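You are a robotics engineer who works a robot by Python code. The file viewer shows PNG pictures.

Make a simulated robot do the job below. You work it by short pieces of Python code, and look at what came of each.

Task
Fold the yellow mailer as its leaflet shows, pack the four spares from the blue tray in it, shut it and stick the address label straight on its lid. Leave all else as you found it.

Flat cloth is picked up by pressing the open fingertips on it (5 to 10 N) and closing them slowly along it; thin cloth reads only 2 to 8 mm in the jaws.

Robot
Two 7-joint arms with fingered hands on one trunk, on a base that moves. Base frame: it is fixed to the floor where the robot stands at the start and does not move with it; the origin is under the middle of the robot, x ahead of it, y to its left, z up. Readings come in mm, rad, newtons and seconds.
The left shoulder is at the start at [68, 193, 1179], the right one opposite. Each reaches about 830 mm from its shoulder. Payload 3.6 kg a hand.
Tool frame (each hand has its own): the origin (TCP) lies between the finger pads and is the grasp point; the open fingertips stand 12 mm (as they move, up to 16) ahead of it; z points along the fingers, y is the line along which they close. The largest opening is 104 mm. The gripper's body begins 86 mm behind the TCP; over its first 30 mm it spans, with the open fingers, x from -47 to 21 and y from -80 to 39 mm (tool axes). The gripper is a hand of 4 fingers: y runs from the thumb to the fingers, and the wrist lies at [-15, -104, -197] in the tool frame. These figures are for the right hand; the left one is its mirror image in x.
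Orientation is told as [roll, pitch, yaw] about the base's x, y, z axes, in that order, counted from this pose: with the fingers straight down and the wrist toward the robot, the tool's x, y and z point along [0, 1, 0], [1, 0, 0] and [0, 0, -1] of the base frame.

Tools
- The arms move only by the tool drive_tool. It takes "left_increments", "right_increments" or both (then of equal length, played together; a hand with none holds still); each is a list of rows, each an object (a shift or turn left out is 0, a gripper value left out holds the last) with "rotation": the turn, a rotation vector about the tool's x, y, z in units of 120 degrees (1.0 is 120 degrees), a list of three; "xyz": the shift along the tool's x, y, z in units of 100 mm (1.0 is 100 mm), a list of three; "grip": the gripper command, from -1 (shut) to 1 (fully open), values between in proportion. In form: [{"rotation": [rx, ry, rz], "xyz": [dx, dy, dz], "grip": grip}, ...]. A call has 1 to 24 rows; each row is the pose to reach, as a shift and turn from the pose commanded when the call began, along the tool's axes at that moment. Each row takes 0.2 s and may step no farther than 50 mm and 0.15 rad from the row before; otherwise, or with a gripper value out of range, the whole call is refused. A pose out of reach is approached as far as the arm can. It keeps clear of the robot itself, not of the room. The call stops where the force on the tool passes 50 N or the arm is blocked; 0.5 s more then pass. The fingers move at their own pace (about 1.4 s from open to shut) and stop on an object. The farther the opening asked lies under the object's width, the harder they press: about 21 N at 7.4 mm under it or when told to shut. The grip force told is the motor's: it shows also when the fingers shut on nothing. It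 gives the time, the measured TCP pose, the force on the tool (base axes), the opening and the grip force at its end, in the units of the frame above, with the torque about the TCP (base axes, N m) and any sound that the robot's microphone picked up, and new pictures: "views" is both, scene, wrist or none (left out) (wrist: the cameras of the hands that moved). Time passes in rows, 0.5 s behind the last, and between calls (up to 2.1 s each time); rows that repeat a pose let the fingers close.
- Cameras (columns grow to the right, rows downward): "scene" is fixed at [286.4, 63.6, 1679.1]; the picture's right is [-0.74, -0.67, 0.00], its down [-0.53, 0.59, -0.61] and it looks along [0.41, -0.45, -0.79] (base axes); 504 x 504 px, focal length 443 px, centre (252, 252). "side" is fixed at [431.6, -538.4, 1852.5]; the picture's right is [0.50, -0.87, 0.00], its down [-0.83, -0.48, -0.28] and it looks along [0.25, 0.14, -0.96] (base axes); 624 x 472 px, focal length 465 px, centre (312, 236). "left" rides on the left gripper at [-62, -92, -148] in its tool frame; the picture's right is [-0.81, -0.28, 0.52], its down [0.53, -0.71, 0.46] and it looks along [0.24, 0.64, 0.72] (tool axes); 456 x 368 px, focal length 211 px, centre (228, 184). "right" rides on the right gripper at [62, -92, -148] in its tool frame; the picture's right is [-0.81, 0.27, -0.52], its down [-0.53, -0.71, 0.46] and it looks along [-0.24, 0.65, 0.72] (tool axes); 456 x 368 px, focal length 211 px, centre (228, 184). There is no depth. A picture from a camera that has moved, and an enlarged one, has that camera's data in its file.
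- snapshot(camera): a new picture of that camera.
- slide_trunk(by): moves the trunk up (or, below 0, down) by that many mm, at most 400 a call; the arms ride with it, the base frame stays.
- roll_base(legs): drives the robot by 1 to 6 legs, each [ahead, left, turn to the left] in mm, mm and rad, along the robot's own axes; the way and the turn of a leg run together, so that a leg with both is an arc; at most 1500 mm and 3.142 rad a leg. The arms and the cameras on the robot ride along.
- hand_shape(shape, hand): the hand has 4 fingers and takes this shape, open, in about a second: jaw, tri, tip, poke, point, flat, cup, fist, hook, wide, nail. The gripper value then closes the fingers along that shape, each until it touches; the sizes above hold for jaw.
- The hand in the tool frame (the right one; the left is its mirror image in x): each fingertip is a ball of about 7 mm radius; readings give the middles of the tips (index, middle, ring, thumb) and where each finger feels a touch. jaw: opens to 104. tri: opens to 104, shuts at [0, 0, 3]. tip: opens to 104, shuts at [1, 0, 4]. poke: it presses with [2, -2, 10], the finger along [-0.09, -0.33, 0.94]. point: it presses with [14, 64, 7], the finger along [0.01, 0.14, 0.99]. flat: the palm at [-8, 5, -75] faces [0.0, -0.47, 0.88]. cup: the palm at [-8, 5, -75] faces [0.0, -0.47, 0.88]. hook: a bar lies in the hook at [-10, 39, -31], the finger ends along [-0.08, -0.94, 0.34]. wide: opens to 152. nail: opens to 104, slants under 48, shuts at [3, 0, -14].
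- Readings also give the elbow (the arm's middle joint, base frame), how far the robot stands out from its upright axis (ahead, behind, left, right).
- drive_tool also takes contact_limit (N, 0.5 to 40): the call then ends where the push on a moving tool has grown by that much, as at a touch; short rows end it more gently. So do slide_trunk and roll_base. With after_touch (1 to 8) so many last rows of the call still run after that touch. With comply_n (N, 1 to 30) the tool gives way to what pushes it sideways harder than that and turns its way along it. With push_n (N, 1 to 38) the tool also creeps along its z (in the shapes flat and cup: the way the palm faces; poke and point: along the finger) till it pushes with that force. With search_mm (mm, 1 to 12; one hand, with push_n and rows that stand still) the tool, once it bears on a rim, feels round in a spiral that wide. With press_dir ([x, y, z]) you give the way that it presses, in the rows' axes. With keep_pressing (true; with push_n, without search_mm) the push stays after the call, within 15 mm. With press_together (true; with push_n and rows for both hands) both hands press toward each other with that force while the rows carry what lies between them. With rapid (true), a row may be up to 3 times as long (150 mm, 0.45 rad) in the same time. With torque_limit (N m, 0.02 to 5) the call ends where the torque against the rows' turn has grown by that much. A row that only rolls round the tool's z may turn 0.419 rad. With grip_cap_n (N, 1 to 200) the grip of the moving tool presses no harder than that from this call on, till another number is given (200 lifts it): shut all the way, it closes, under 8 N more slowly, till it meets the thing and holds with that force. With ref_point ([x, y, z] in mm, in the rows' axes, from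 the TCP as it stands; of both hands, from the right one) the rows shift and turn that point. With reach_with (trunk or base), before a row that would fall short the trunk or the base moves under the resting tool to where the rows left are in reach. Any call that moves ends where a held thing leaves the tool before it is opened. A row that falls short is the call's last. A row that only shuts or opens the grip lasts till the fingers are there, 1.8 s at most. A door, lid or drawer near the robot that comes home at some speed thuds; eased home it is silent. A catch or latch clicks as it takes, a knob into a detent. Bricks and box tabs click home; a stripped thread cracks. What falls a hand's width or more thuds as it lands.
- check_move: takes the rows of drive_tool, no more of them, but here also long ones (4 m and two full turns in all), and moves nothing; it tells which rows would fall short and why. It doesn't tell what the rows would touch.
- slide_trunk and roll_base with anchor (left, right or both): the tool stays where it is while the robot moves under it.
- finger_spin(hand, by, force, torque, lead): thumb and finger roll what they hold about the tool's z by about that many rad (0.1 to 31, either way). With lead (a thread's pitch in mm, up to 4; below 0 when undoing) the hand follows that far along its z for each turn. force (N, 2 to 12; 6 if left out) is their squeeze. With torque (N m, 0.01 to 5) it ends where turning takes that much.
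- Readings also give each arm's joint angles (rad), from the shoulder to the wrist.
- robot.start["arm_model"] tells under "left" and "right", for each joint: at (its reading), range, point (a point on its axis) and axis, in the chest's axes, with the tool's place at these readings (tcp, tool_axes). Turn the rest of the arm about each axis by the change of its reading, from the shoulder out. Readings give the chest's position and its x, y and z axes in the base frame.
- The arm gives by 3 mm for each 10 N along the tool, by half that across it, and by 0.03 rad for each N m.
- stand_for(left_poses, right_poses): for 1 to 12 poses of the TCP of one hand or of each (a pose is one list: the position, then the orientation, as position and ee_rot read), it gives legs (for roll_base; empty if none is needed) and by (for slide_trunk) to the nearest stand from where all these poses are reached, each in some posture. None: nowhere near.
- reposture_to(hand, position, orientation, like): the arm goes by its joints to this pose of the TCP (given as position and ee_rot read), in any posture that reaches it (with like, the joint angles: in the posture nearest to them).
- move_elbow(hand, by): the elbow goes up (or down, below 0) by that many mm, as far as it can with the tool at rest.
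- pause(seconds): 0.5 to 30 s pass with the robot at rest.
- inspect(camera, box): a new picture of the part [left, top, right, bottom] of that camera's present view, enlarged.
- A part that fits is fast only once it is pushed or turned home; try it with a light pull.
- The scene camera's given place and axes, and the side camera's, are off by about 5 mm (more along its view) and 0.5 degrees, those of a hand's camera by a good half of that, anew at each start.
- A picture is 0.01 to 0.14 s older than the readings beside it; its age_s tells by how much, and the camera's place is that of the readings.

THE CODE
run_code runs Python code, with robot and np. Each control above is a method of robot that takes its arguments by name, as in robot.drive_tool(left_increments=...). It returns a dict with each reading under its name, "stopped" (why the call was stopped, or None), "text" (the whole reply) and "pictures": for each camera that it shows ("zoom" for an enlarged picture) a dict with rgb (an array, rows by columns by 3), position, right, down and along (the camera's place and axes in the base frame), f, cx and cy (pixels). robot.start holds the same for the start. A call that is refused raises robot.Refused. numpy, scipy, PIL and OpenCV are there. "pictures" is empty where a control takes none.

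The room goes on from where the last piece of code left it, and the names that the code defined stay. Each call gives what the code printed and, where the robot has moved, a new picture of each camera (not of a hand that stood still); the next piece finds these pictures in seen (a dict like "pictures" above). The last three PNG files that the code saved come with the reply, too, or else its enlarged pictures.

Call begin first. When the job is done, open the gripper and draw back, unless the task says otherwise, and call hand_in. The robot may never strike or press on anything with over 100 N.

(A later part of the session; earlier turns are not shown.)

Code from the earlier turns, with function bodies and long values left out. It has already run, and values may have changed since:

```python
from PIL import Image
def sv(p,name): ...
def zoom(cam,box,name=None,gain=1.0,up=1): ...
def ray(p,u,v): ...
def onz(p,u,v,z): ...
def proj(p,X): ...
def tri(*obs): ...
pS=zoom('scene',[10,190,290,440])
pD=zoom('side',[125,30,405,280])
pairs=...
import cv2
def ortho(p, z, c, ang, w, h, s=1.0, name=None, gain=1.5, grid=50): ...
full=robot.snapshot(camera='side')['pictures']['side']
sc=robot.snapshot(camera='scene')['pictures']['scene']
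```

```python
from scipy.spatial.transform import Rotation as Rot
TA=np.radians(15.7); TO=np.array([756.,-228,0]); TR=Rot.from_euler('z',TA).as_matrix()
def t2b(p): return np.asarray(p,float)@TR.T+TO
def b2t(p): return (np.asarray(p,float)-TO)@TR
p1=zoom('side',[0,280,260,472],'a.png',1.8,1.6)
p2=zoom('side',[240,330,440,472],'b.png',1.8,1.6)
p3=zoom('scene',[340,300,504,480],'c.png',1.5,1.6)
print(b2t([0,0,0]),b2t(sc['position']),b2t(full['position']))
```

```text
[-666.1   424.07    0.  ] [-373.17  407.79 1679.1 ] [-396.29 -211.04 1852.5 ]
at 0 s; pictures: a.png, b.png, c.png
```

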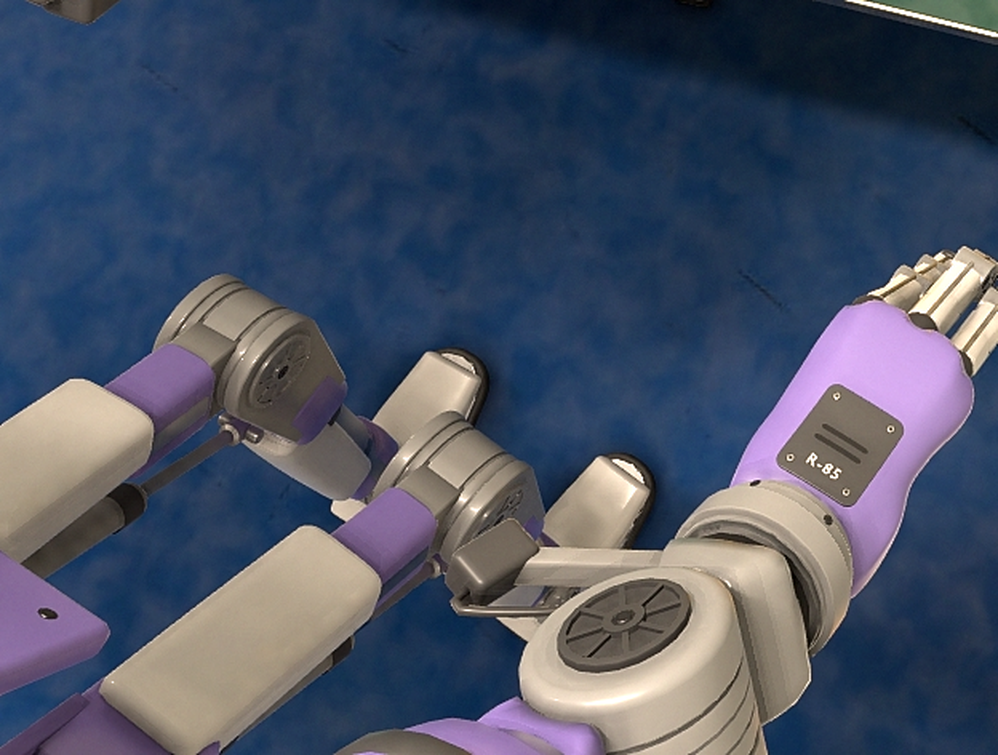

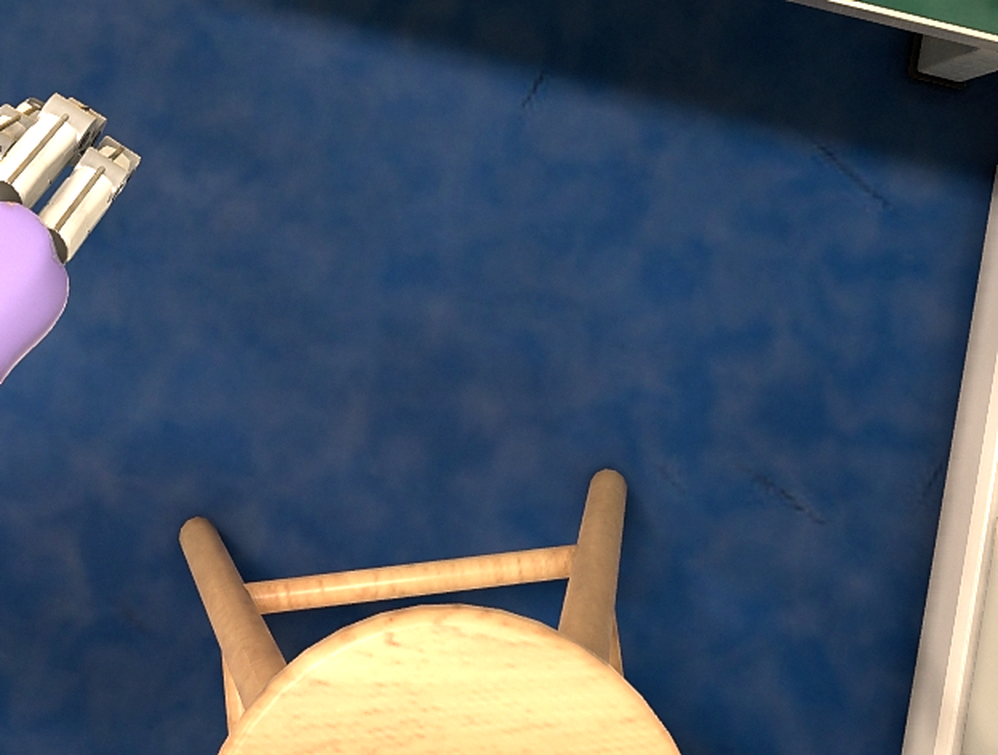

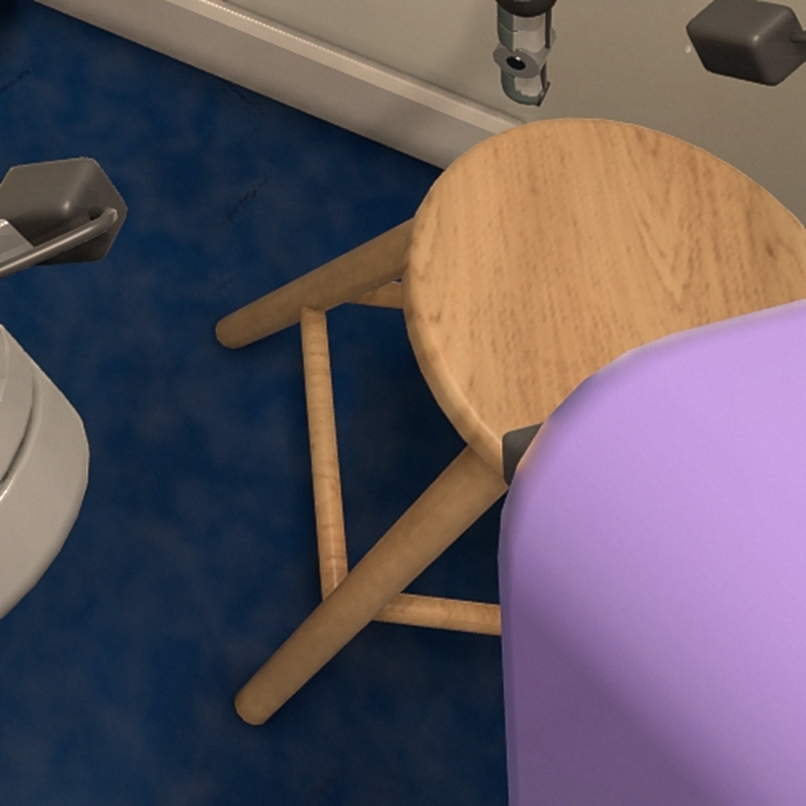

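```python
for n,(u,v) in {'Ltoe':(478,360),'Rtoe':(645,465),'Rtoe side':(640,540),'Lheel':(335,505),'Rheel':(500,622)}.items():
    print(n,onz(p1,u/1.6,v/1.6,15))
print('knee',onz(p1,282/1.6,372/1.6,400),onz(p1,282/1.6,372/1.6,350))
for (a,b) in [((196,530),(250,710)),((608,483),(230,335))]:
    X,e=tri((p2,a[0]/1.6,a[1]/1.6),(p3,b[0]/1.6,b[1]/1.6)); print(X,b2t(X),e)
print(robot.start['text'])
```

```text
Ltoe [89.   87.07 15.  ]
Rtoe [  90.24 -112.79   15.  ]
Rtoe side [  31.5  -147.84   15.  ]
Lheel [-89.4  126.67  15.  ]
Rheel [-94.98 -74.17  15.  ]
knee [ 77.28  83.46 400.  ] [ 65.08 104.87 350.  ]
[ 205.2  -527.87  -19.76] [-611.4  -139.64  -19.76] [2.9, 2.9]
[ 387.3  -780.23  -15.67] [-504.37 -431.85  -15.67] [1.9, 1.9]
t: 0.0
left_position: [458.0, -80.0, 1096.7]
left_ee_rot: [-0.002, 0.0, -0.001]
left_contact_force: [0.1, 0.3, -1.4]
left_wrist_torque: [0.01, 0.0, 0.02]
left_opening: 103.5
left_gripper_force: 0.0
left_shape: jaw
left_fingertips: [[-6.4, 58.1, 3.3], [10.9, 58.8, 4.4], [27.6, 60.5, 0.0], [-0.2, -59.0, 1.6]]
left_joint angles: [2.012, 0.108, -1.159, 1.876, 0.958, -2.011, 1.482]
left_elbow: [379.5, 199.5, 1180.9]
right_position: [357.9, -419.7, 1027.2]
right_ee_rot: [-0.001, -0.001, 0.0]
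right_contact_force: [0.5, 0.4, -0.4]
right_wrist_torque: [-0.01, -0.01, 0.01]
right_opening: 103.6
right_gripper_force: 0.1
right_shape: jaw
right_fingertips: [[6.5, 58.3, 2.2], [-11.5, 58.9, 4.2], [-27.7, 59.0, -0.2], [-1.1, -59.0, 2.3]]
right_joint angles: [0.613, 2.559, -0.791, 2.262, 0.07, 0.126, 2.129]
right_elbow: [55.0, -381.1, 1428.7]
trunk travel left (down, up): [-411.0, 125.0]
robot x, y, heading: [0.6, 1.4, 0.003]
stands out: [535.0, 260.0, 267.0, 512.0]
chest position: [49.5, 0.2, 1187.6]
chest axes: [[0.8887, 0.0, -0.4585], [0.0, 1.0, 0.0], [0.4585, 0.0, 0.8887]]
at 0 s; pictures: none, as the robot has not moved
```

```python
R0=np.array([[0,1,0],[1,0,0],[0,0,-1.]]).T
S={'last':robot.start}
def upd(r):
    if 'left_position' in r: S['last']=r
    return r
def Rz(a): return Rot.from_euler('z',a,degrees=True).as_matrix()
def Ry(a): return Rot.from_euler('y',a,degrees=True).as_matrix()
def Rx(a): return Rot.from_euler('x',a,degrees=True).as_matrix()
def ori(roll=0,pitch=0,yaw=0): return Rz(yaw)@Ry(pitch)@Rx(roll)@R0
def pose(h,r=None):
    r=r or S['last']
    return b2t(r[h+'_position']), TR.T@Rot.from_euler('xyz',r[h+'_ee_rot']).as_matrix()@R0
def eul(R): return Rot.from_matrix(R@R0.T).as_euler('xyz',degrees=True)
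def basepose(p,R): return list(map(float,t2b(p)))+list(map(float,Rot.from_matrix(TR@R@R0.T).as_euler('xyz')))
def tips(h,r=None):
    r=r or S['last'];p,R=pose(h,r); return p+np.array(r[h+'_fingertips'])@R.T
def st(r=None,hs=('left','right')):
    r=r or S['last']
    for h in hs:
        p,R=pose(h,r)
        ex={k:v for k,v in r.items() if k.startswith(h) and 'touch' in k}
        print(h[0].upper(),'p',p.round(1),'e',eul(R).round(1),'F',(np.array(r[h+'_contact_force'])@TR).round(1),'op',r[h+'_opening'],'gf',r[h+'_gripper_force'],'q',np.round(r[h+'_joint angles'],2),ex or '')
    known=set(robot.start.keys())
    ex={k:v for k,v in r.items() if k not in known and 'touch' not in k}
    if r.get('stopped') or ex: print('  stopped:',r.get('stopped'),ex)
# forward first, then turn + sideways
tgt=t2b([-500,70,0]); print(tgt)
x,y,hd=robot.start['robot x, y, heading']
r=upd(robot.roll_base(legs=[[0,0,float(TA-hd)]]))
print(r['robot x, y, heading'])
def base_to(X,Y,head=0):
    x,y,hd=S['last']['robot x, y, heading']; d=t2b([X,Y,0])[:2]-[x,y]
    c,s=np.cos(hd),np.sin(hd)
    r=upd(robot.roll_base(legs=[[float(c*d[0]+s*d[1]),float(-s*d[0]+c*d[1]),float(TA+np.radians(head)-hd)]]))
    x,y,hd=r['robot x, y, heading']; print('base',b2t([x,y,0]),np.degrees(hd-TA),r['stopped']); return r
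r=base_to(-510,250)
st()
print({k:v for k,v in r['pictures']['scene'].items() if k!='rgb'})
```

```text
[ 255.71 -295.91    0.  ]
[0.8, 3.1, 0.268]
base [-511.45  245.87    0.  ] -0.1728437519546893 None
L p [ -51.3  164.2 1097.2] e [ 0.1  0.1 -0. ] F [ 0.5 -0.7  0.6] op 103.5 gf 0.0 q [ 2.01  0.11 -1.16  1.88  0.96 -2.01  1.48] 
R p [-151.8 -176.8 1027.9] e [-0.  -0.1 -0.2] F [-0.5  0.7 -0.4] op 103.6 gf 0.0 q [ 0.61  2.56 -0.79  2.26  0.07  0.13  2.13] 
{'position': array([ 286.4,   63.6, 1679.1]), 'right': array([-0.74, -0.67,  0.  ]), 'down': array([-0.53,  0.59, -0.61]), 'along': array([ 0.41, -0.45, -0.79]), 'f': 443.4, 'cx': 252.0, 'cy': 252.0, 'age_s': 0.098}
at 4 s; pictures: scene, right, left, side
```

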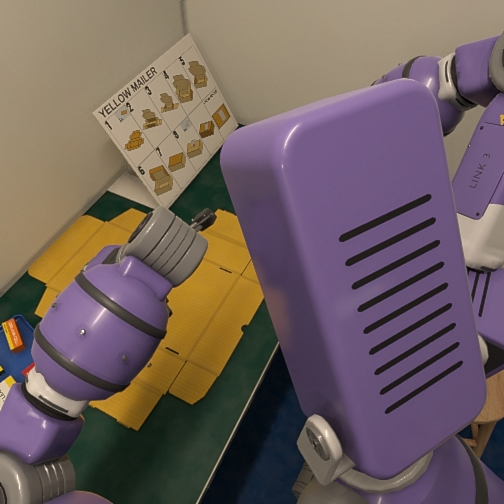

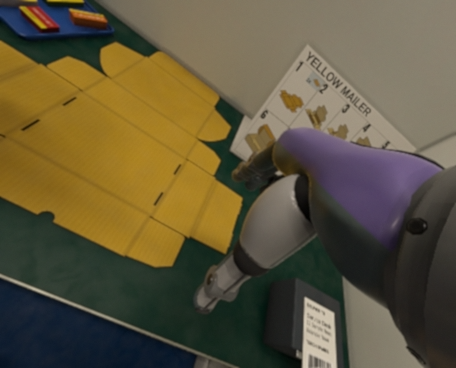

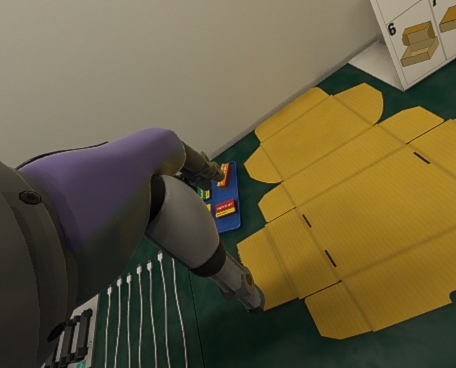

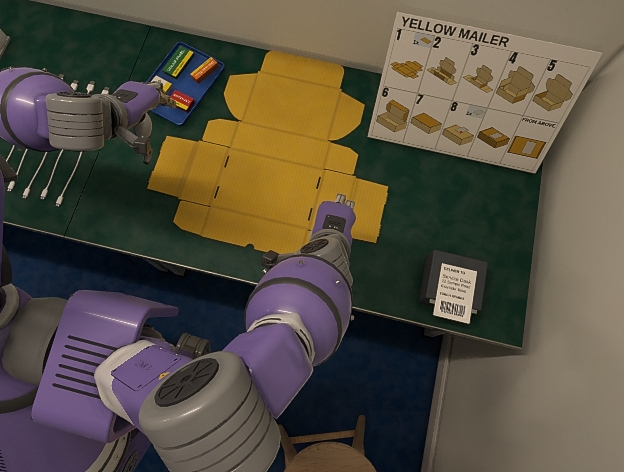

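```python
AM=robot.start['arm_model']
def chest(r=None):
    r=r or S['last']; return b2t(r['chest position']), TR.T@np.array(r['chest axes']).T
def fk(h,q,ch=None,full=False):
    m=AM[h]; Rc=np.eye(3); t=np.zeros(3); pts=[];axs=[]
    for i in range(7):
        a=np.array(m['axis'][i]);a=a/np.linalg.norm(a);p=np.array(m['point'][i])
        pts.append(Rc@p+t);axs.append(Rc@a)
        Ri=Rot.from_rotvec(a*(q[i]-m['at'][i])).as_matrix()
        t=t+Rc@(p-Ri@p); Rc=Rc@Ri
    P=Rc@np.array(m['tcp'])+t; R=Rc@np.array(m['tool_axes']).T
    c,C=ch or chest()
    P=C@P+c;R=C@R
    if full: return P,R,np.array(pts)@C.T+c,np.array(axs)@C.T
    return P,R
def ik(h,p,R,q0,ch=None,it=80,margin=0.05):
    lo,hi=np.array(AM[h]['range']).T; lo=lo+margin;hi=hi-margin
    q=np.clip(np.array(q0,float),lo,hi)
    for k in range(it):
        P,Rr,pts,axs=fk(h,q,ch,True)
        e=np.r_[(p-P)/300,Rot.from_matrix(R@Rr.T).as_rotvec()]
        if np.linalg.norm(e)<1e-3: return q,True
        J=np.r_[np.cross(axs,P-pts).T/300,axs.T]
        W=np.ones(7)
        for _ in range(3):
            Jw=J*W; dq=W*(Jw.T@np.linalg.solve(Jw@Jw.T+2e-3*np.eye(6),e))
            bad=((q<=lo+1e-6)&(dq<0))|((q>=hi-1e-6)&(dq>0))
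            if not bad.any(): break
            W[bad]=0
        dq*=min(1,0.4/(np.abs(dq).max()+1e-9)); q=np.clip(q+dq,lo,hi)
    return q,False
def iks(h,p,R,n=30,ch=None,seed=0):
    lo,hi=np.array(AM[h]['range']).T; rng=np.random.default_rng(seed); out=[]
    for i in range(n):
        q,ok=ik(h,np.array(p,float),R,rng.uniform(lo,hi),ch,it=50)
        if ok: out.append((float(np.minimum(q-lo,hi-q).min()),q,fk(h,q,ch,True)[2][3]))
    return sorted(out,key=lambda a:-a[0])
for h in('left','right'):
    P,R=fk(h,S['last'][h+'_joint angles']); print(P,eul(R),pose(h)[0])
c,C=chest(); ch=(np.array([c[0],60,c[2]]),C)
for h,p,R in [('right',[-60,-80,900],ori(0,0,20)),('left',[-60,80,900],ori(0,0,-20)),('right',[0,-150,830],ori(0,0,90)),('left',[0,150,830],ori(0,0,-90))]:
    print(h,p)
    for m,q,e in iks(h,p,R,ch=ch)[:6]: print('  ',round(m,2),q,e)
```

```text
[ -50.4   165.39 1096.17] [-0.01 -0.01 -0.  ] [ -51.28  164.2  1097.2 ]
[-152.29 -175.55 1026.74] [-0.04 -0.02 -0.05] [-151.81 -176.82 1027.9 ]
right [-60, -80, 900]
   0.22 [ 1.05  0.87 -0.72  2.3   0.7  -1.43  0.68] [-305.99 -359.02 1008.63]
   0.22 [ 1.76  1.07 -1.55  2.3   0.76 -1.11  1.05] [-272.33 -391.7  1128.33]
   0.22 [ 0.77  0.46 -0.29  2.3   0.51 -1.71  0.28] [-333.06 -264.38  914.82]
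   0.22 [-0.57  2.33  0.62  2.3  -2.51  0.74 -1.55] [-232.94 -346.71 1271.55]
   0.21 [ 0.81  0.58 -0.37  2.3  -2.57  1.65 -2.75] [-327.35 -294.04  934.52]
   0.21 [ 1.19  0.95 -0.89  2.3  -2.41  1.35 -2.36] [-297.4  -374.03 1039.3 ]
left [-60, 80, 900]
   0.31 [ 1.42  0.59 -1.19  2.21  0.58 -1.54  1.02] [-212.89  403.9  1025.53]
   0.31 [ 1.96  0.63 -1.77  2.21  0.72 -1.25  1.41] [-174.24  413.89 1149.1 ]
   0.31 [ 1.52  0.62 -1.29  2.21  0.62 -1.49  1.1 ] [-203.76  410.66 1048.09]
   0.31 [ 2.22  0.56 -2.05  2.21 -2.4   1.09 -1.54] [-164.64  395.47 1211.9 ]
   0.31 [ 1.43  0.59 -1.2   2.21 -2.56  1.54 -2.11] [-212.06  404.61 1027.5 ]
   0.17 [ 2.53  0.34 -2.4   2.21  0.71 -0.84  1.94] [-164.99  338.75 1297.33]
right [0, -150, 830]
   0.67 [ 1.31  0.82 -0.89  1.4   1.69 -1.33 -1.23] [-259.34 -346.   1038.15]
   0.63 [ 1.28  0.8  -0.82  1.4   1.65 -1.37 -1.23] [-260.93 -341.62 1029.7 ]
   0.55 [ 2.01  0.88 -2.02  1.41 -0.78  0.89  1.67] [-223.15 -356.31 1156.72]
   0.45 [ 1.13  0.66 -0.51  1.4  -1.7   1.56  1.91] [-266.08 -313.83  991.72]
   0.31 [ 1.07  0.54 -0.3   1.4   1.28 -1.7  -1.26] [-266.5  -285.96  967.8 ]
   0.15 [-1.    2.32  0.89  1.4  -0.57  0.82  1.56] [-212.32 -346.19 1181.26]
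left [0, 150, 830]
   0.81 [ 1.41  0.65 -1.07  1.49  1.59 -1.2  -0.96] [-221.46  421.59 1031.66]
   0.77 [ 1.37  0.63 -1.    1.49  1.54 -1.24 -0.96] [-224.57  417.1  1022.16]
   0.59 [ 1.99  0.68 -1.97  1.49 -0.93  0.73  1.99] [-182.28  426.78 1150.76]
   0.58 [ 1.21  0.52 -0.7   1.49 -1.78  1.43  2.16] [-237.31  389.95  983.36]
   0.26 [ 1.05  0.23 -0.27  1.49  1.   -1.75 -1.11] [-252.68  316.08  935.5 ]
   0.07 [-1.07  2.5   1.04  1.49 -0.8   0.68  1.92] [-176.52  419.79 1168.35]
at 4 s; pictures: none, as the robot has not moved
```

```python
from scipy.spatial.transform import Slerp
def interp(h,wps,step=25,rstep=0.12,start=None):
    p,R=start or pose(h); out=[]
    for w in wps:
        p1=np.array(w[0],float) if w[0] is not None else p
        R1=w[1] if len(w)>1 and w[1] is not None else R
        g=w[2] if len(w)>2 else None
        rv=Rot.from_matrix(R.T@R1).as_rotvec()
        n=max(1,int(np.ceil(np.linalg.norm(p1-p)/step-1e-6)),int(np.ceil(np.linalg.norm(rv)/rstep-1e-6)))
        for i in range(1,n+1):
            out.append((p+(p1-p)*i/n,R@Rot.from_rotvec(rv*i/n).as_matrix(),g))
        p,R=p1,R1
    return out
def rows(h,ps,start=None):
    p0,Rr=start or pose(h); out=[]
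    for p,R,g in ps:
        d={'xyz':[float(a) for a in Rr.T@(p-p0)/100],'rotation':[float(a) for a in Rot.from_matrix(Rr.T@R).as_rotvec()/np.radians(120)]}
        if g is not None: d['grip']=float(g)
        out.append(d)
    return out
def play(paths,show=True,**kw):
    n=max(len(v) for v in paths.values())
    paths={h:list(v)+[v[-1]]*(n-len(v)) for h,v in paths.items()}
    k=int(np.ceil(n/24)); m=int(np.ceil(n/k))
    for i in range(0,n,m):
        a={h+'_increments':rows(h,v[i:i+m]) for h,v in paths.items()}
        r=upd(robot.drive_tool(**a,**kw))
        if r['stopped']: break
    if show or r['stopped']: st(r,list(paths))
    return r
def go(h,*wps,step=25,rstep=0.12,**kw): return play({h:interp(h,wps,step,rstep)},**kw)
def go2(L,Rr,step=25,rstep=0.12,**kw): return play({'left':interp('left',L,step,rstep),'right':interp('right',Rr,step,rstep)},**kw)
def rel(h,d,**kw):
    p,R=pose(h); return go(h,(p+np.array(d,float),R),**kw)
def grip(h,g,**kw):
    r=upd(robot.drive_tool(**{h+'_increments':[{'grip':float(g)}]},**kw)); st(r,[h]); return r
def shape(h,s):
    r=upd(robot.hand_shape(shape=s,hand=h)); return r
def chk(h,*wps):
    return robot.check_move(**{h+'_increments':rows(h,[(np.array(w[0],float),w[1],None) for w in wps])})['text']
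def repost(h,p,R,like=None):
    b=basepose(np.array(p,float),R); kw={} if like is None else {'like':[float(a) for a in like]}
    r=upd(robot.reposture_to(hand=h,position=b[:3],orientation=b[3:],**kw)); st(r,[h]); return r
repost('right',[-120,-60,1000],ori(0,0,30),[1.3,0.85,-0.9,2.1,0.9,-1.35,0.3])
repost('left',[-120,420,1000],ori(0,0,-30),[1.3,0.85,-0.9,2.1,0.9,-1.35,0.3])
r=base_to(-510,60); st(); print(r['text'])
```

```text
R p [-119.3  -60.6 1000.1] e [-0.2 -0.1 29.9] F [0.7 0.2 0.6] op 103.6 gf 0.0 q [ 1.18  1.79 -0.75  2.31  1.62 -0.79  0.08] 
L p [-119.8  418.6 1000.2] e [  0.1  -0.2 -30.1] F [1.3 0.2 0.4] op 103.5 gf 0.0 q [ 1.22  1.22 -0.58  2.51  1.2  -1.36  0.61] 
base [-508.74  110.28    0.  ] 0.17093092512380495 stopped in leg 1: the robot was blocked (the scanner: something stands in the base's way); the commanded pose is now the measured one
L p [-118.3  282.8  999.4] e [ -0.1  -0.3 -29.9] F [-0.2 -0.1  0.1] op 103.5 gf 0.1 q [ 1.22  1.21 -0.58  2.5   1.2  -1.36  0.61] 
R p [-118.6 -196.2 1000.1] e [-0.2  0.1 29.9] F [-0.3  0.2 -0.5] op 103.6 gf 0.0 q [ 1.18  1.8  -0.74  2.31  1.63 -0.8   0.08] 
  stopped: stopped in leg 1: the robot was blocked (the scanner: something stands in the base's way); the commanded pose is now the measured one {'stops so far': 1, 'stopped in leg 1': "the robot was blocked (the scanner: something stands in the base's way); the commanded pose is now the measured one"}
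t: 15.0
left_position: [565.6, 12.2, 999.4]
left_ee_rot: [-0.002, -0.005, -0.247]
left_contact_force: [-0.2, -0.2, 0.1]
left_wrist_torque: [-0.02, -0.02, 0.0]
left_opening: 103.5
left_gripper_force: 0.1
left_shape: jaw
left_fingertips: [[-6.4, 58.1, 3.3], [10.9, 58.8, 4.4], [27.6, 60.5, 0.0], [-0.2, -59.0, 1.6]]
left_joint angles: [1.22, 1.213, -0.581, 2.505, 1.196, -1.361, 0.611]
left_elbow: [272.4, 244.5, 1103.0]
right_position: [694.9, -449.0, 1000.1]
right_ee_rot: [-0.003, 0.001, 0.795]
right_contact_force: [-0.3, 0.1, -0.5]
right_wrist_torque: [0.03, 0.0, -0.02]
right_opening: 103.6
right_gripper_force: 0.0
right_shape: jaw
right_fingertips: [[6.5, 58.3, 2.2], [-11.5, 58.9, 4.2], [-27.7, 59.0, -0.2], [-1.1, -59.0, 2.3]]
right_joint angles: [1.182, 1.796, -0.744, 2.307, 1.628, -0.796, 0.082]
right_elbow: [423.7, -731.0, 1230.4]
trunk travel left (down, up): [-413.0, 124.0]
robot x, y, heading: [236.4, -259.5, 0.277]
stands out: [469.0, 260.0, 551.0, 572.0]
chest position: [285.4, -249.2, 1188.4]
chest axes: [[0.8561, 0.2414, -0.4569], [-0.2714, 0.9625, 0.0], [0.4398, 0.124, 0.8895]]
stops so far: 1
stopped in leg 1: the robot was blocked (the scanner: something stands in the base's way); the commanded pose is now the measured one
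at 15 s; pictures: scene, right, left, side
```

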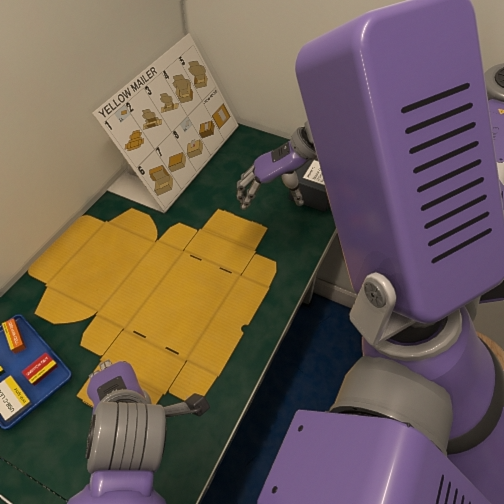

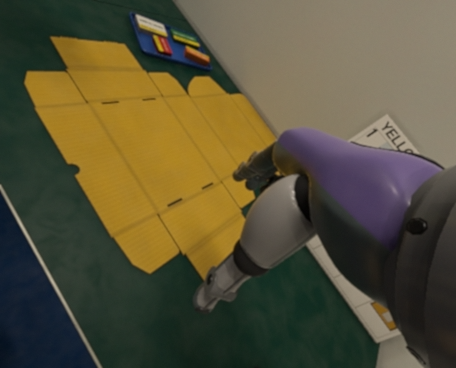

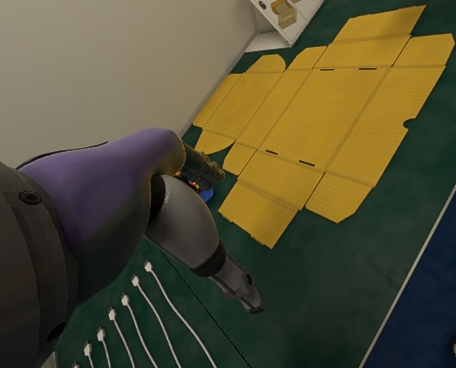

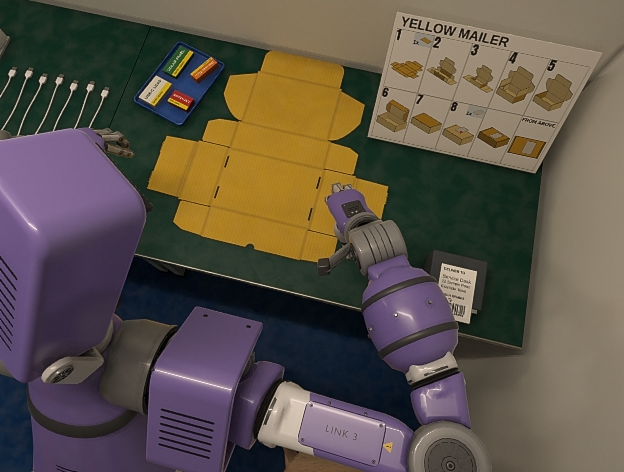

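```python
def frame(y=None,z=None,x=None):
    n=lambda v:np.array(v,float)/np.linalg.norm(v)
    if z is not None and y is not None:
        z=n(z);y=np.array(y,float);y=n(y-z*(y@z));x=np.cross(y,z)
    elif z is not None:
        z=n(z);x=np.array(x,float);x=n(x-z*(x@z));y=np.cross(z,x)
    else:
        y=n(y);x=np.array(x,float);x=n(x-y*(x@y));z=np.cross(x,y)
    return np.array([x,y,z]).T
Rh=frame(y=[1,0,0],z=[0,1,0])
print(chk('right',([-60,-60,1050],Rh)))
go('right',([-60,-60,1050],Rh),step=40,rstep=0.14)
def cam(c): return robot.snapshot(camera=c)['pictures'][c]
CS={'side':full,'scene':sc}
def zoomT(c,P,half,name=None,gain=1.5,up=1):
    pc=CS[c] if c in CS else cam(c)
    u,v=proj(pc,t2b(P)); dist=(t2b(P)-pc['position'])@pc['along']; hw=half*pc['f']/dist
    H,W=pc['rgb'].shape[:2]; hh=hw*H/W
    u=np.clip(u,hw,W-hw);v=np.clip(v,hh,H-hh)
    return zoom(c,[max(0,u-hw),max(0,v-hh),min(W,u+hw),min(H,v+hh)],name,gain,up)
def toolview(h,c='side',half=150,s=3):
    p,R=pose(h); pc=zoomT(c,p+R@[0,0,-50],half)
    yy,zz=np.meshgrid(np.arange(-130*s,130*s)/s,np.arange(-150*s,30*s)/s)
    X=p+yy[...,None]*R[:,1]+zz[...,None]*R[:,2]+5*R[:,0]
    q=proj(pc,t2b(X.reshape(-1,3))).reshape(*yy.shape,2).astype(np.float32)
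    im=np.clip(cv2.remap(np.asarray(pc['rgb']).astype(np.uint8),q[...,0]-.5,q[...,1]-.5,cv2.INTER_CUBIC)*1.6,0,255).astype(np.uint8)
    ov=im.copy()
    for a in range(-120,130,20): cv2.line(ov,((a+130)*s,0),((a+130)*s,999),(0,255,255),1); cv2.putText(im,str(a),((a+130)*s,10),0,0.35,(255,255,255))
    for a in range(-140,30,20): cv2.line(ov,(0,(a+150)*s),(999,(a+150)*s),(0,255,255),1); cv2.putText(im,str(a),(0,(a+150)*s),0,0.35,(255,255,255))
    im=cv2.addWeighted(im,.8,ov,.2,0)
    for t in S['last'][h+'_fingertips']: cv2.circle(im,(int((t[1]+130)*s),int((t[2]+150)*s)),2,(255,0,0),-1)
    return im
ims=[]
for s_,g in [('jaw',1),('jaw',-1),('nail',-0.2),('nail',-1),('point',1),('poke',1),('flat',1),('hook',1)]:
    shape('right',s_)
    if g!=1: grip('right',g)
    print(s_,g,S['last']['right_fingertips'],S['last']['right_opening'])
    ims.append(toolview('right'))
Image.fromarray(np.vstack([np.hstack(ims[0:2]),np.hstack(ims[2:4])])).save('a.png')
Image.fromarray(np.vstack([np.hstack(ims[4:6]),np.hstack(ims[6:8])])).save('b.png')
```

```text
right hand would fall short: row 1 (row 1: joint 5 at its end (1 is at the shoulder); short by 46.0 mm and 0.489 rad; another posture of the arm reaches the last pose; with reach_with the robot looks for a place from which the rows are in reach)
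right fingertips at the last pose, as now bent (base frame): [[770.0, -284.0, 1056.0], [770.0, -283.0, 1039.0], [771.0, -286.0, 1022.0], [657.0, -317.0, 1050.0]]
R p [ -76.8 -100.8 1037.5] e [63.9 -5.   7.9] F [ 0.7 -0.6 -0.1] op 103.6 gf 0.0 q [ 1.31  1.61 -1.12  2.06  2.88 -0.5  -0.36] 
  stopped: None {'right hand out of reach, approached as far as the arm can': 'row 9 (row 9: joint 5 at its end (1 is at the shoulder); short by 6.0 mm and 0.052 rad)', "right joints allow a turn about the tool's z of": [0.0, 0.0], 'stops so far': 1}
jaw 1 [[6.5, 58.3, 2.2], [-11.5, 58.9, 4.2], [-27.7, 59.0, -0.2], [-1.1, -59.0, 2.3]] 103.6
R p [ -76.8 -100.9 1037.6] e [63.9 -5.   7.9] F [-0.4  0.2 -0.4] op 0.2 gf 20.7 q [ 1.31  1.61 -1.12  2.06  2.88 -0.5  -0.36] 
  stopped: None {'left_mean force': [0.03, -0.06, -0.02], 'right_mean force': [-0.08, 0.06, -0.08], "right joints allow a turn about the tool's z of": [0.0, 0.0], 'stops so far': 1}
jaw -1 [[5.6, 3.4, 3.5], [-10.9, 2.2, 3.6], [-27.2, 3.9, 0.0], [-0.5, -6.0, 3.1]] 0.2
R p [ -76.8 -100.9 1037.6] e [63.9 -5.   7.9] F [-0.1 -0.7 -0.4] op 42.4 gf 0.0 q [ 1.31  1.61 -1.12  2.06  2.88 -0.5  -0.36] 
  stopped: None {'left_mean force': [-0.03, 0.29, 0.44], 'right_mean force': [0.09, 0.14, -0.31], "right joints allow a turn about the tool's z of": [0.0, 0.0], 'stops so far': 1}
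nail -0.2 [[1.0, 27.4, -14.4], [-9.5, -4.5, -46.6], [-24.8, -6.4, -55.8], [0.9, -28.8, -13.9]] 42.4
R p [ -76.8 -100.9 1037.6] e [63.9 -5.   7.9] F [1.  0.1 0.3] op 0.0 gf 8.5 q [ 1.31  1.61 -1.12  2.06  2.88 -0.5  -0.36] 
  stopped: None {'left_mean force': [-0.02, 0.04, -0.02], 'right_mean force': [0.12, 0.15, 0.14], "right joints allow a turn about the tool's z of": [0.0, 0.0], 'stops so far': 1}
nail -1 [[4.5, 4.2, -13.3], [-9.5, -4.5, -46.6], [-24.8, -6.4, -55.8], [2.5, -7.1, -14.3]] 0.0
point 1 [[14.0, 64.2, 0.3], [-10.0, -7.4, -55.4], [-24.5, -11.2, -58.0], [19.2, 32.4, -26.2]] 0.0
poke 1 [[2.2, -1.1, 3.6], [-8.5, -4.2, -44.4], [-24.6, -7.0, -49.3], [13.9, 1.1, -36.2]] 0.0
flat 1 [[9.5, 94.9, -23.1], [-10.9, 103.6, -17.4], [-32.0, 89.3, -16.3], [42.5, 55.0, -47.9]] 95.9
hook 1 [[7.2, 34.3, -16.2], [-10.1, 39.8, -10.4], [-29.1, 36.3, -14.4], [47.5, 50.0, -43.1]] 39.9
at 35 s; pictures: scene, right, side, a.png, b.png
```

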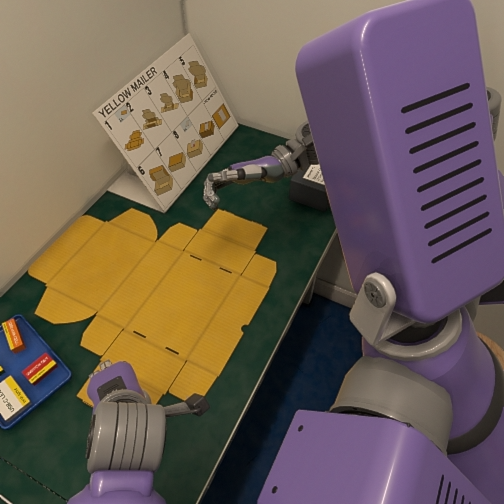

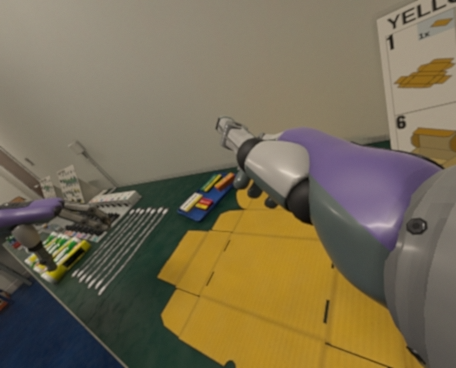

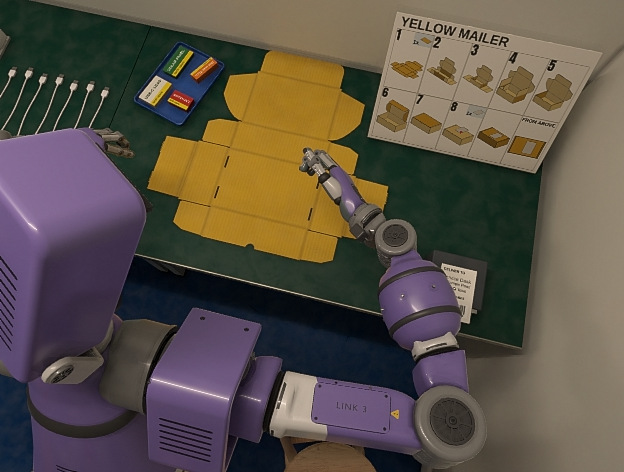

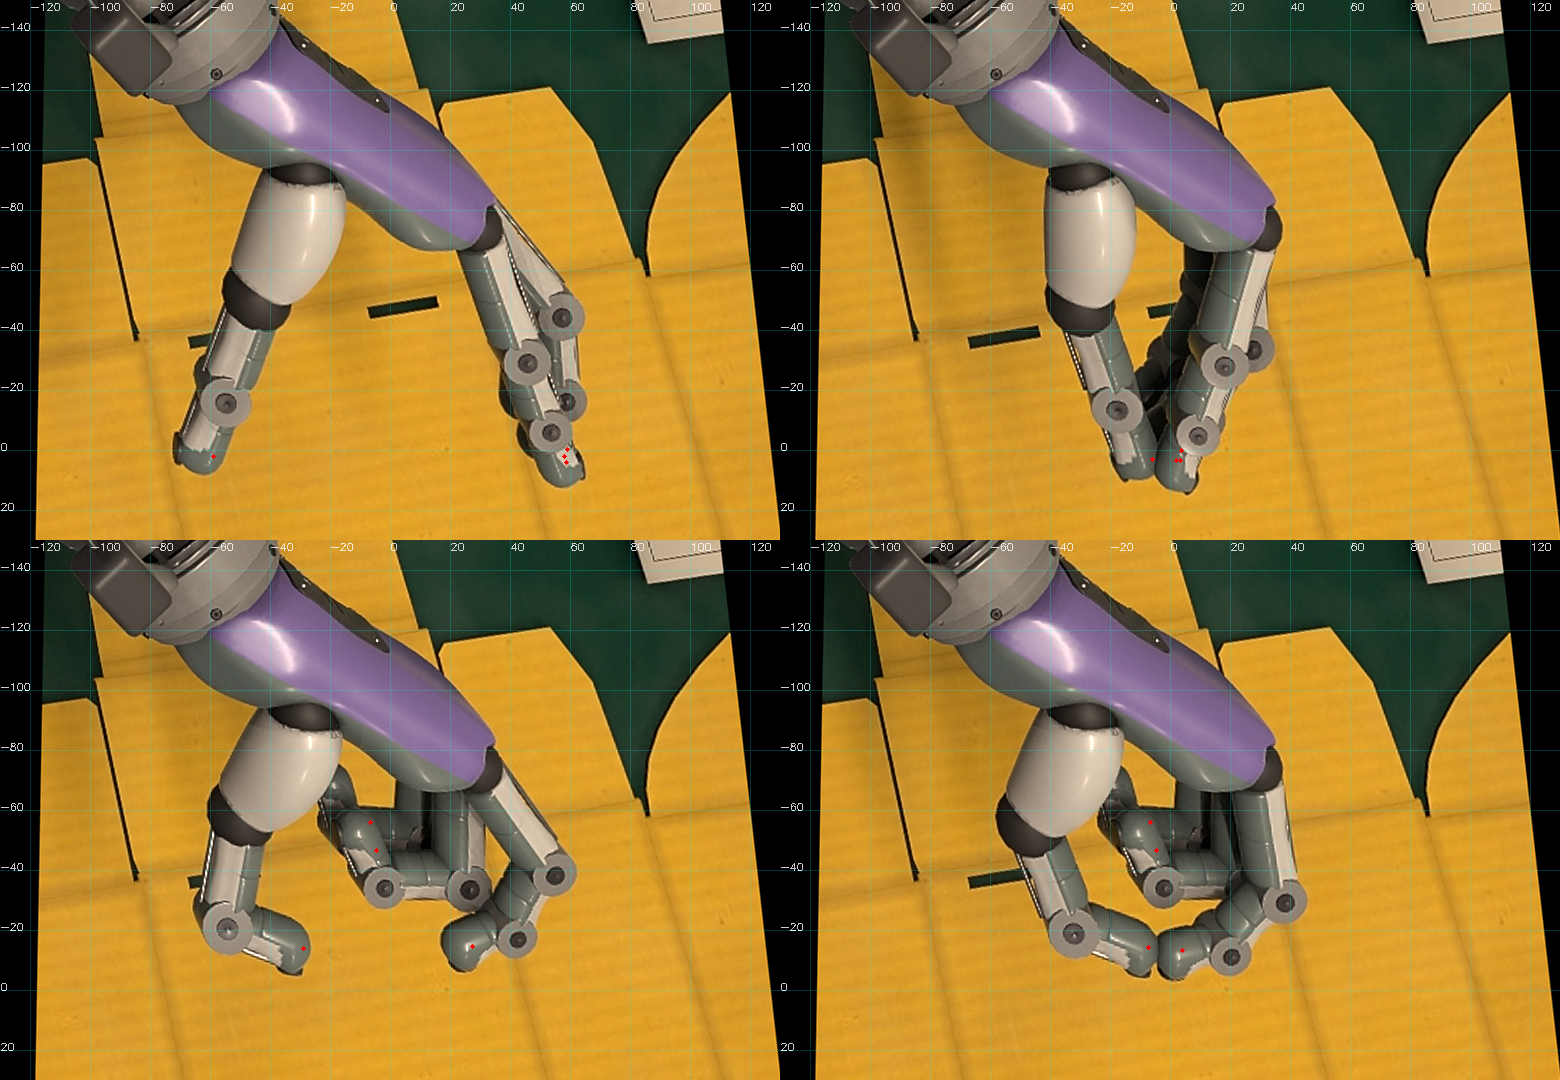

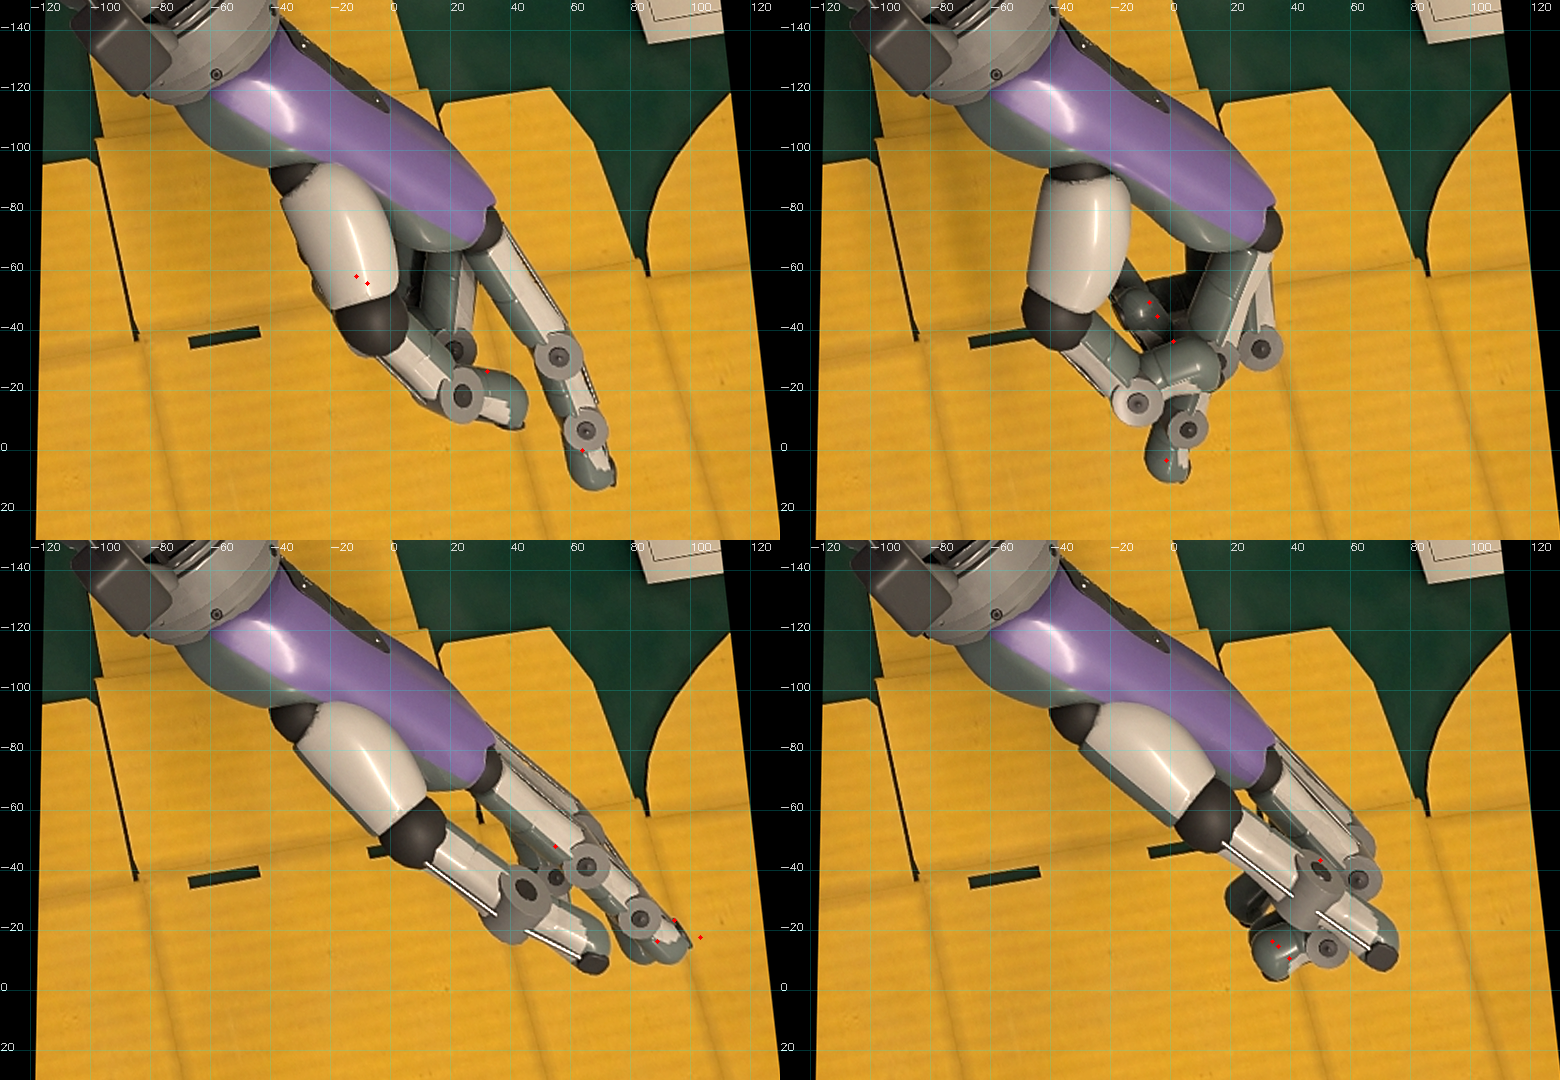

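```python
def st(r=None,hs=('left','right')):
    r=r or S['last']
    for h in hs:
        p,R=pose(h,r)
        ex={k[len(h)+1:]:v for k,v in r.items() if k.startswith(h) and 'touch' in k}
        F=r.get(h+'_mean force',r[h+'_contact_force'])
        print(h[0].upper(),'p',p.round(1),'e',eul(R).round(1),'F',(np.array(F)@TR).round(1),'op',r[h+'_opening'],'gf',r[h+'_gripper_force'],'q',np.round(r[h+'_joint angles'],2),ex or '')
    known=set(robot.start.keys())
    ex={k:v for k,v in r.items() if k not in known and 'touch' not in k and 'mean force' not in k and 'stops so' not in k and 'allow a turn' not in k and not k.startswith('stopped')}
    if r.get('stopped') or ex: print('  stopped:',r.get('stopped'),ex or '')
def best(h,p,R,ch=None,n=24):
    out=[a for a in iks(h,p,R,n=n,ch=ch) if a[1][0]>-0.3]
    for sgn in(-1,1):
        o=[a for a in out if np.sign(a[1][5])==sgn]
        if o: print('  ',h,p,'q6',sgn,round(o[0][0],2),o[0][1],o[0][2])
    return out
print(chest())
best('right',[-145,-60,815],ori(0,0,0))
best('right',[-145,-60,815],ori(0,0,30))
best('right',[-20,-60,870],ori(0,0,0))
best('left',[10,40,815],ori(0,0,-90))
best('left',[10,40,815],ori(0,0,-60));
```

```text
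(array([-458.78,  106.94, 1188.4 ]), array([[ 0.89, -0.  ,  0.46],
       [ 0.  ,  1.  ,  0.  ],
       [-0.46,  0.  ,  0.89]]))
   right [-145, -60, 815] q6 -1 0.12 [ 0.48  1.04 -0.53  2.4   0.56 -1.07  0.49] [-414.17 -346.78 1008.01]
   right [-145, -60, 815] q6 1 0.12 [ 1.44  1.26 -1.64  2.4  -2.73  0.85 -2.16] [-340.84 -374.02 1108.03]
   right [-20, -60, 870] q6 -1 0.36 [ 1.87  0.97 -1.77  2.16  0.64 -1.18  1.43] [-245.77 -327.7  1139.43]
   right [-20, -60, 870] q6 1 0.3 [ 1.38  0.95 -1.19  2.16 -2.56  1.35 -1.97] [-273.34 -323.48 1062.62]
   left [10, 40, 815] q6 -1 0.68 [ 1.56  0.28 -1.33  1.26  1.53 -1.02 -0.77] [-166.42  359.88 1041.18]
   left [10, 40, 815] q6 1 0.06 [ 2.2   0.05 -2.5   1.26  0.01  0.46  1.61] [-128.79  297.49 1204.05]
   left [10, 40, 815] q6 -1 0.78 [ 1.68  0.38 -1.6   1.53  1.11 -0.76  0.2 ] [-161.09  389.07 1070.9 ]
   left [10, 40, 815] q6 1 0.17 [ 1.86  0.36 -1.85  1.53 -1.94  0.6  -2.83] [-145.89  382.38 1114.84]
at 35 s; pictures: none, as the robot has not moved
```

```python
shape('right','nail'); grip('right',-0.2)
go('right',([-150,-100,950],ori(0,0,10)),step=40,rstep=0.14)
grip('left',0.3)
go('left',([15,50,950],ori(0,0,-75)),([15,50,840],None),step=40,rstep=0.14)
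r=go('left',([15,50,800],None),step=3,contact_limit=3)
print(r['text']); print(tips('left'))
```

```text
R p [ -76.8 -100.9 1037.6] e [63.9 -5.   7.9] F [ 0.1 -0.2  0. ] op 41.8 gf 0.0 q [ 1.31  1.61 -1.12  2.06  2.88 -0.5  -0.36] 
R p [-130.3 -100.5  973.1] e [17.5 -1.7 10.1] F [0.7 0.2 0.7] op 41.9 gf 0.1 q [ 1.14  1.64 -0.8   2.51  1.15 -0.78  0.99] 
  stopped: None {'right hand out of reach, approached as far as the arm can': 'row 6 (row 6: joint 4 at its end (1 is at the shoulder); short by 3.0 mm and 0.035 rad)'}
L p [-118.3  282.8  999.4] e [ -0.1  -0.3 -29.9] F [-0.1 -0.  -0.1] op 64.8 gf 0.1 q [ 1.22  1.21 -0.58  2.5   1.2  -1.36  0.61] 
L p [ 13.7  54.8 840.6] e [ -0.1   0.1 -74.9] F [-0.4  0.9 -0.2] op 67.2 gf 0.1 q [ 1.39  0.32 -1.04  1.47  1.16 -1.15 -0.42] 
L p [ 16.9  49.  814.4] e [ -0.1  -0.1 -74.9] F [0.9 0.1 1.1] op 67.1 gf 0.0 q [ 1.36  0.29 -1.05  1.4   1.15 -1.1  -0.47] {'touch': [None, [7.6, 39.8, 11.8], None, None]}
  stopped: stopped in row 11 (left hand): the force on the tool changed by as much as was asked; the commanded pose now lies on the row's line, as far along as the tool got 
t: 46.1
left_position: [759.0, -176.3, 814.4]
left_ee_rot: [-0.001, -0.001, -1.034]
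left_contact_force: [0.8, 0.3, 1.1]
left_wrist_torque: [0.0, -0.04, 0.02]
left_opening: 67.1
left_gripper_force: 0.0
left_shape: jaw
left_fingertips: [[-5.8, 41.0, 4.0], [10.9, 39.8, 3.9], [27.7, 42.1, -0.2], [0.6, -41.4, 3.2]]
left_touch: [-, [7.6, 39.8, 11.8], -, -]
left_joint angles: [1.358, 0.286, -1.054, 1.398, 1.148, -1.1, -0.466]
left_elbow: [472.9, 68.5, 996.2]
right_position: [657.5, -360.0, 972.8]
right_ee_rot: [0.303, -0.026, 0.449]
right_contact_force: [-0.1, 1.9, -0.7]
right_wrist_torque: [0.03, 0.04, 0.01]
right_opening: 41.9
right_gripper_force: 0.1
right_shape: nail
right_fingertips: [[1.3, 27.8, -13.9], [-9.4, -4.0, -46.5], [-25.7, -6.9, -55.1], [0.2, -29.0, -15.2]]
right_joint angles: [1.134, 1.639, -0.803, 2.512, 1.15, -0.777, 0.984]
right_elbow: [454.4, -725.1, 1192.5]
left joints allow a turn about the tool's z of: [1.047, -2.443]
trunk travel left (down, up): [-413.0, 123.0]
robot x, y, heading: [236.4, -259.5, 0.277]
stands out: [578.0, 260.0, 333.0, 573.0]
chest position: [285.1, -249.2, 1188.5]
chest axes: [[0.8563, 0.2414, -0.4566], [-0.2714, 0.9625, 0.0], [0.4394, 0.124, 0.8897]]
stops so far: 1
stopped in row 11 (left hand): the force on the tool changed by as much as was asked; the commanded pose now lies on the row's line, as far along as the tool got
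[[ 21.92   7.86 810.45]
 [ 37.74  13.35 810.53]
 [ 54.56  15.5  814.61]
 [  6.7   89.09 811.16]]
at 46 s; pictures: scene, right, left, side
```

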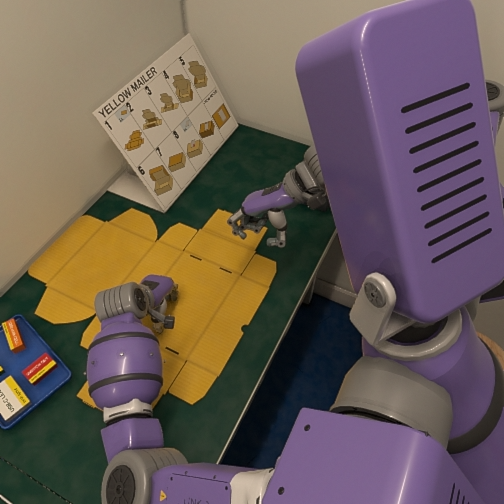

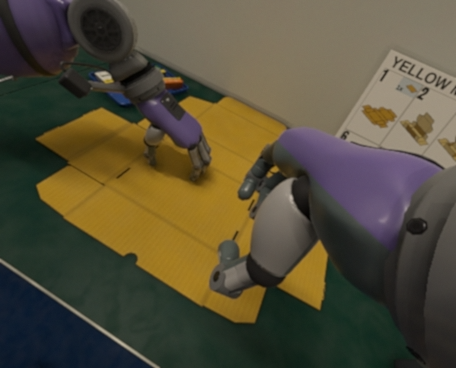

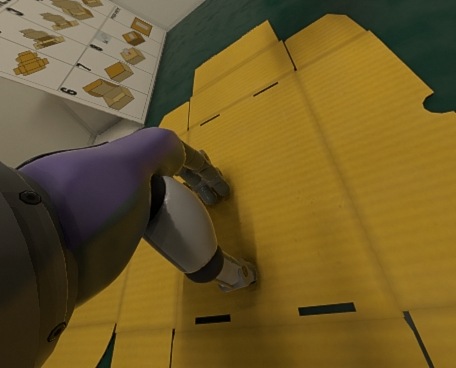

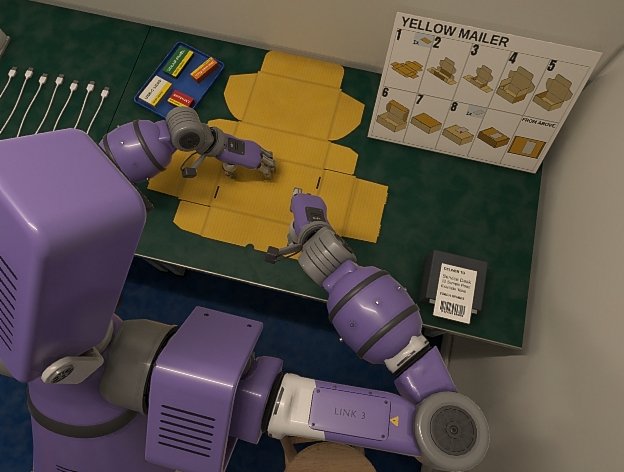

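```python
def play(paths,show=True,settle=2,**kw):
    n=max(len(v) for v in paths.values())+settle
    paths={h:list(v)+[v[-1]]*(n-len(v)) for h,v in paths.items()}
    k=int(np.ceil(n/24)); m=int(np.ceil(n/k)); starts={h:None for h in paths}
    for i in range(0,n,m):
        a={h+'_increments':rows(h,v[i:i+m],starts[h]) for h,v in paths.items()}
        r=upd(robot.drive_tool(**a,**kw))
        if r['stopped'] or any('out of reach' in k for k in r): break
        starts={h:v[min(i+m,n)-1][:2] for h,v in paths.items()}
    if show or r['stopped']: st(r,list(paths))
    return r
def wait(t=0.6,show=True):
    r=upd(robot.pause(seconds=t))
    if show: st(r)
    return r
ZB=802.5
def orthoT(p,z,c,w,h,s=1.0,name=None,gain=1.4,grid=50):
    W,H=int(w*s),int(h*s); uu,vv=np.meshgrid(np.arange(W),np.arange(H))
    X=np.stack([c[0]+(H/2-vv)/s,c[1]+(W/2-uu)/s,np.full(uu.shape,float(z))],-1)
    B=t2b(X.reshape(-1,3)); q=proj(p,B); q[(B-p['position'])@p['along']<=0]=-99
    q=q.reshape(H,W,2).astype(np.float32)
    im=np.clip(cv2.remap(np.asarray(p['rgb']).astype(np.uint8),q[...,0]-0.5,q[...,1]-0.5,cv2.INTER_CUBIC)*gain,0,255).astype(np.uint8)
    if grid:
        ov=im.copy()
        for a in np.arange(np.ceil((c[1]-w/2)/grid)*grid,c[1]+w/2,grid):
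            u=int(round(W/2-(a-c[1])*s)); cv2.line(ov,(u,0),(u,H),(0,255,255),1); cv2.putText(im,str(int(a)),(u+2,12),0,0.4,(255,255,255),1)
        for a in np.arange(np.ceil((c[0]-h/2)/grid)*grid,c[0]+h/2,grid):
            v=int(round(H/2-(a-c[0])*s)); cv2.line(ov,(0,v),(W,v),(0,255,255),1); cv2.putText(im,str(int(a)),(2,v-2),0,0.4,(255,255,255),1)
        im=cv2.addWeighted(im,0.75,ov,0.25,0)
    if name: Image.fromarray(im).save(name)
    return im
def save(name,*rws):
    rws=[np.hstack([np.pad(i,((0,max(j.shape[0] for j in r)-i.shape[0]),(0,0),(0,0))) for i in r]) for r in rws]
    W=max(r.shape[1] for r in rws)
    Image.fromarray(np.vstack([np.pad(r,((0,0),(0,W-r.shape[1]),(0,0))) for r in rws])).save(name)
ims=[orthoT(p,ZB,(-70,0),420,240,2,grid=20,gain=1.2) for p in (cam('left'),cam('right'),pD,pS)]
save('a.png',ims[:2],ims[2:])
```

```text
at 46 s; pictures: a.png
```

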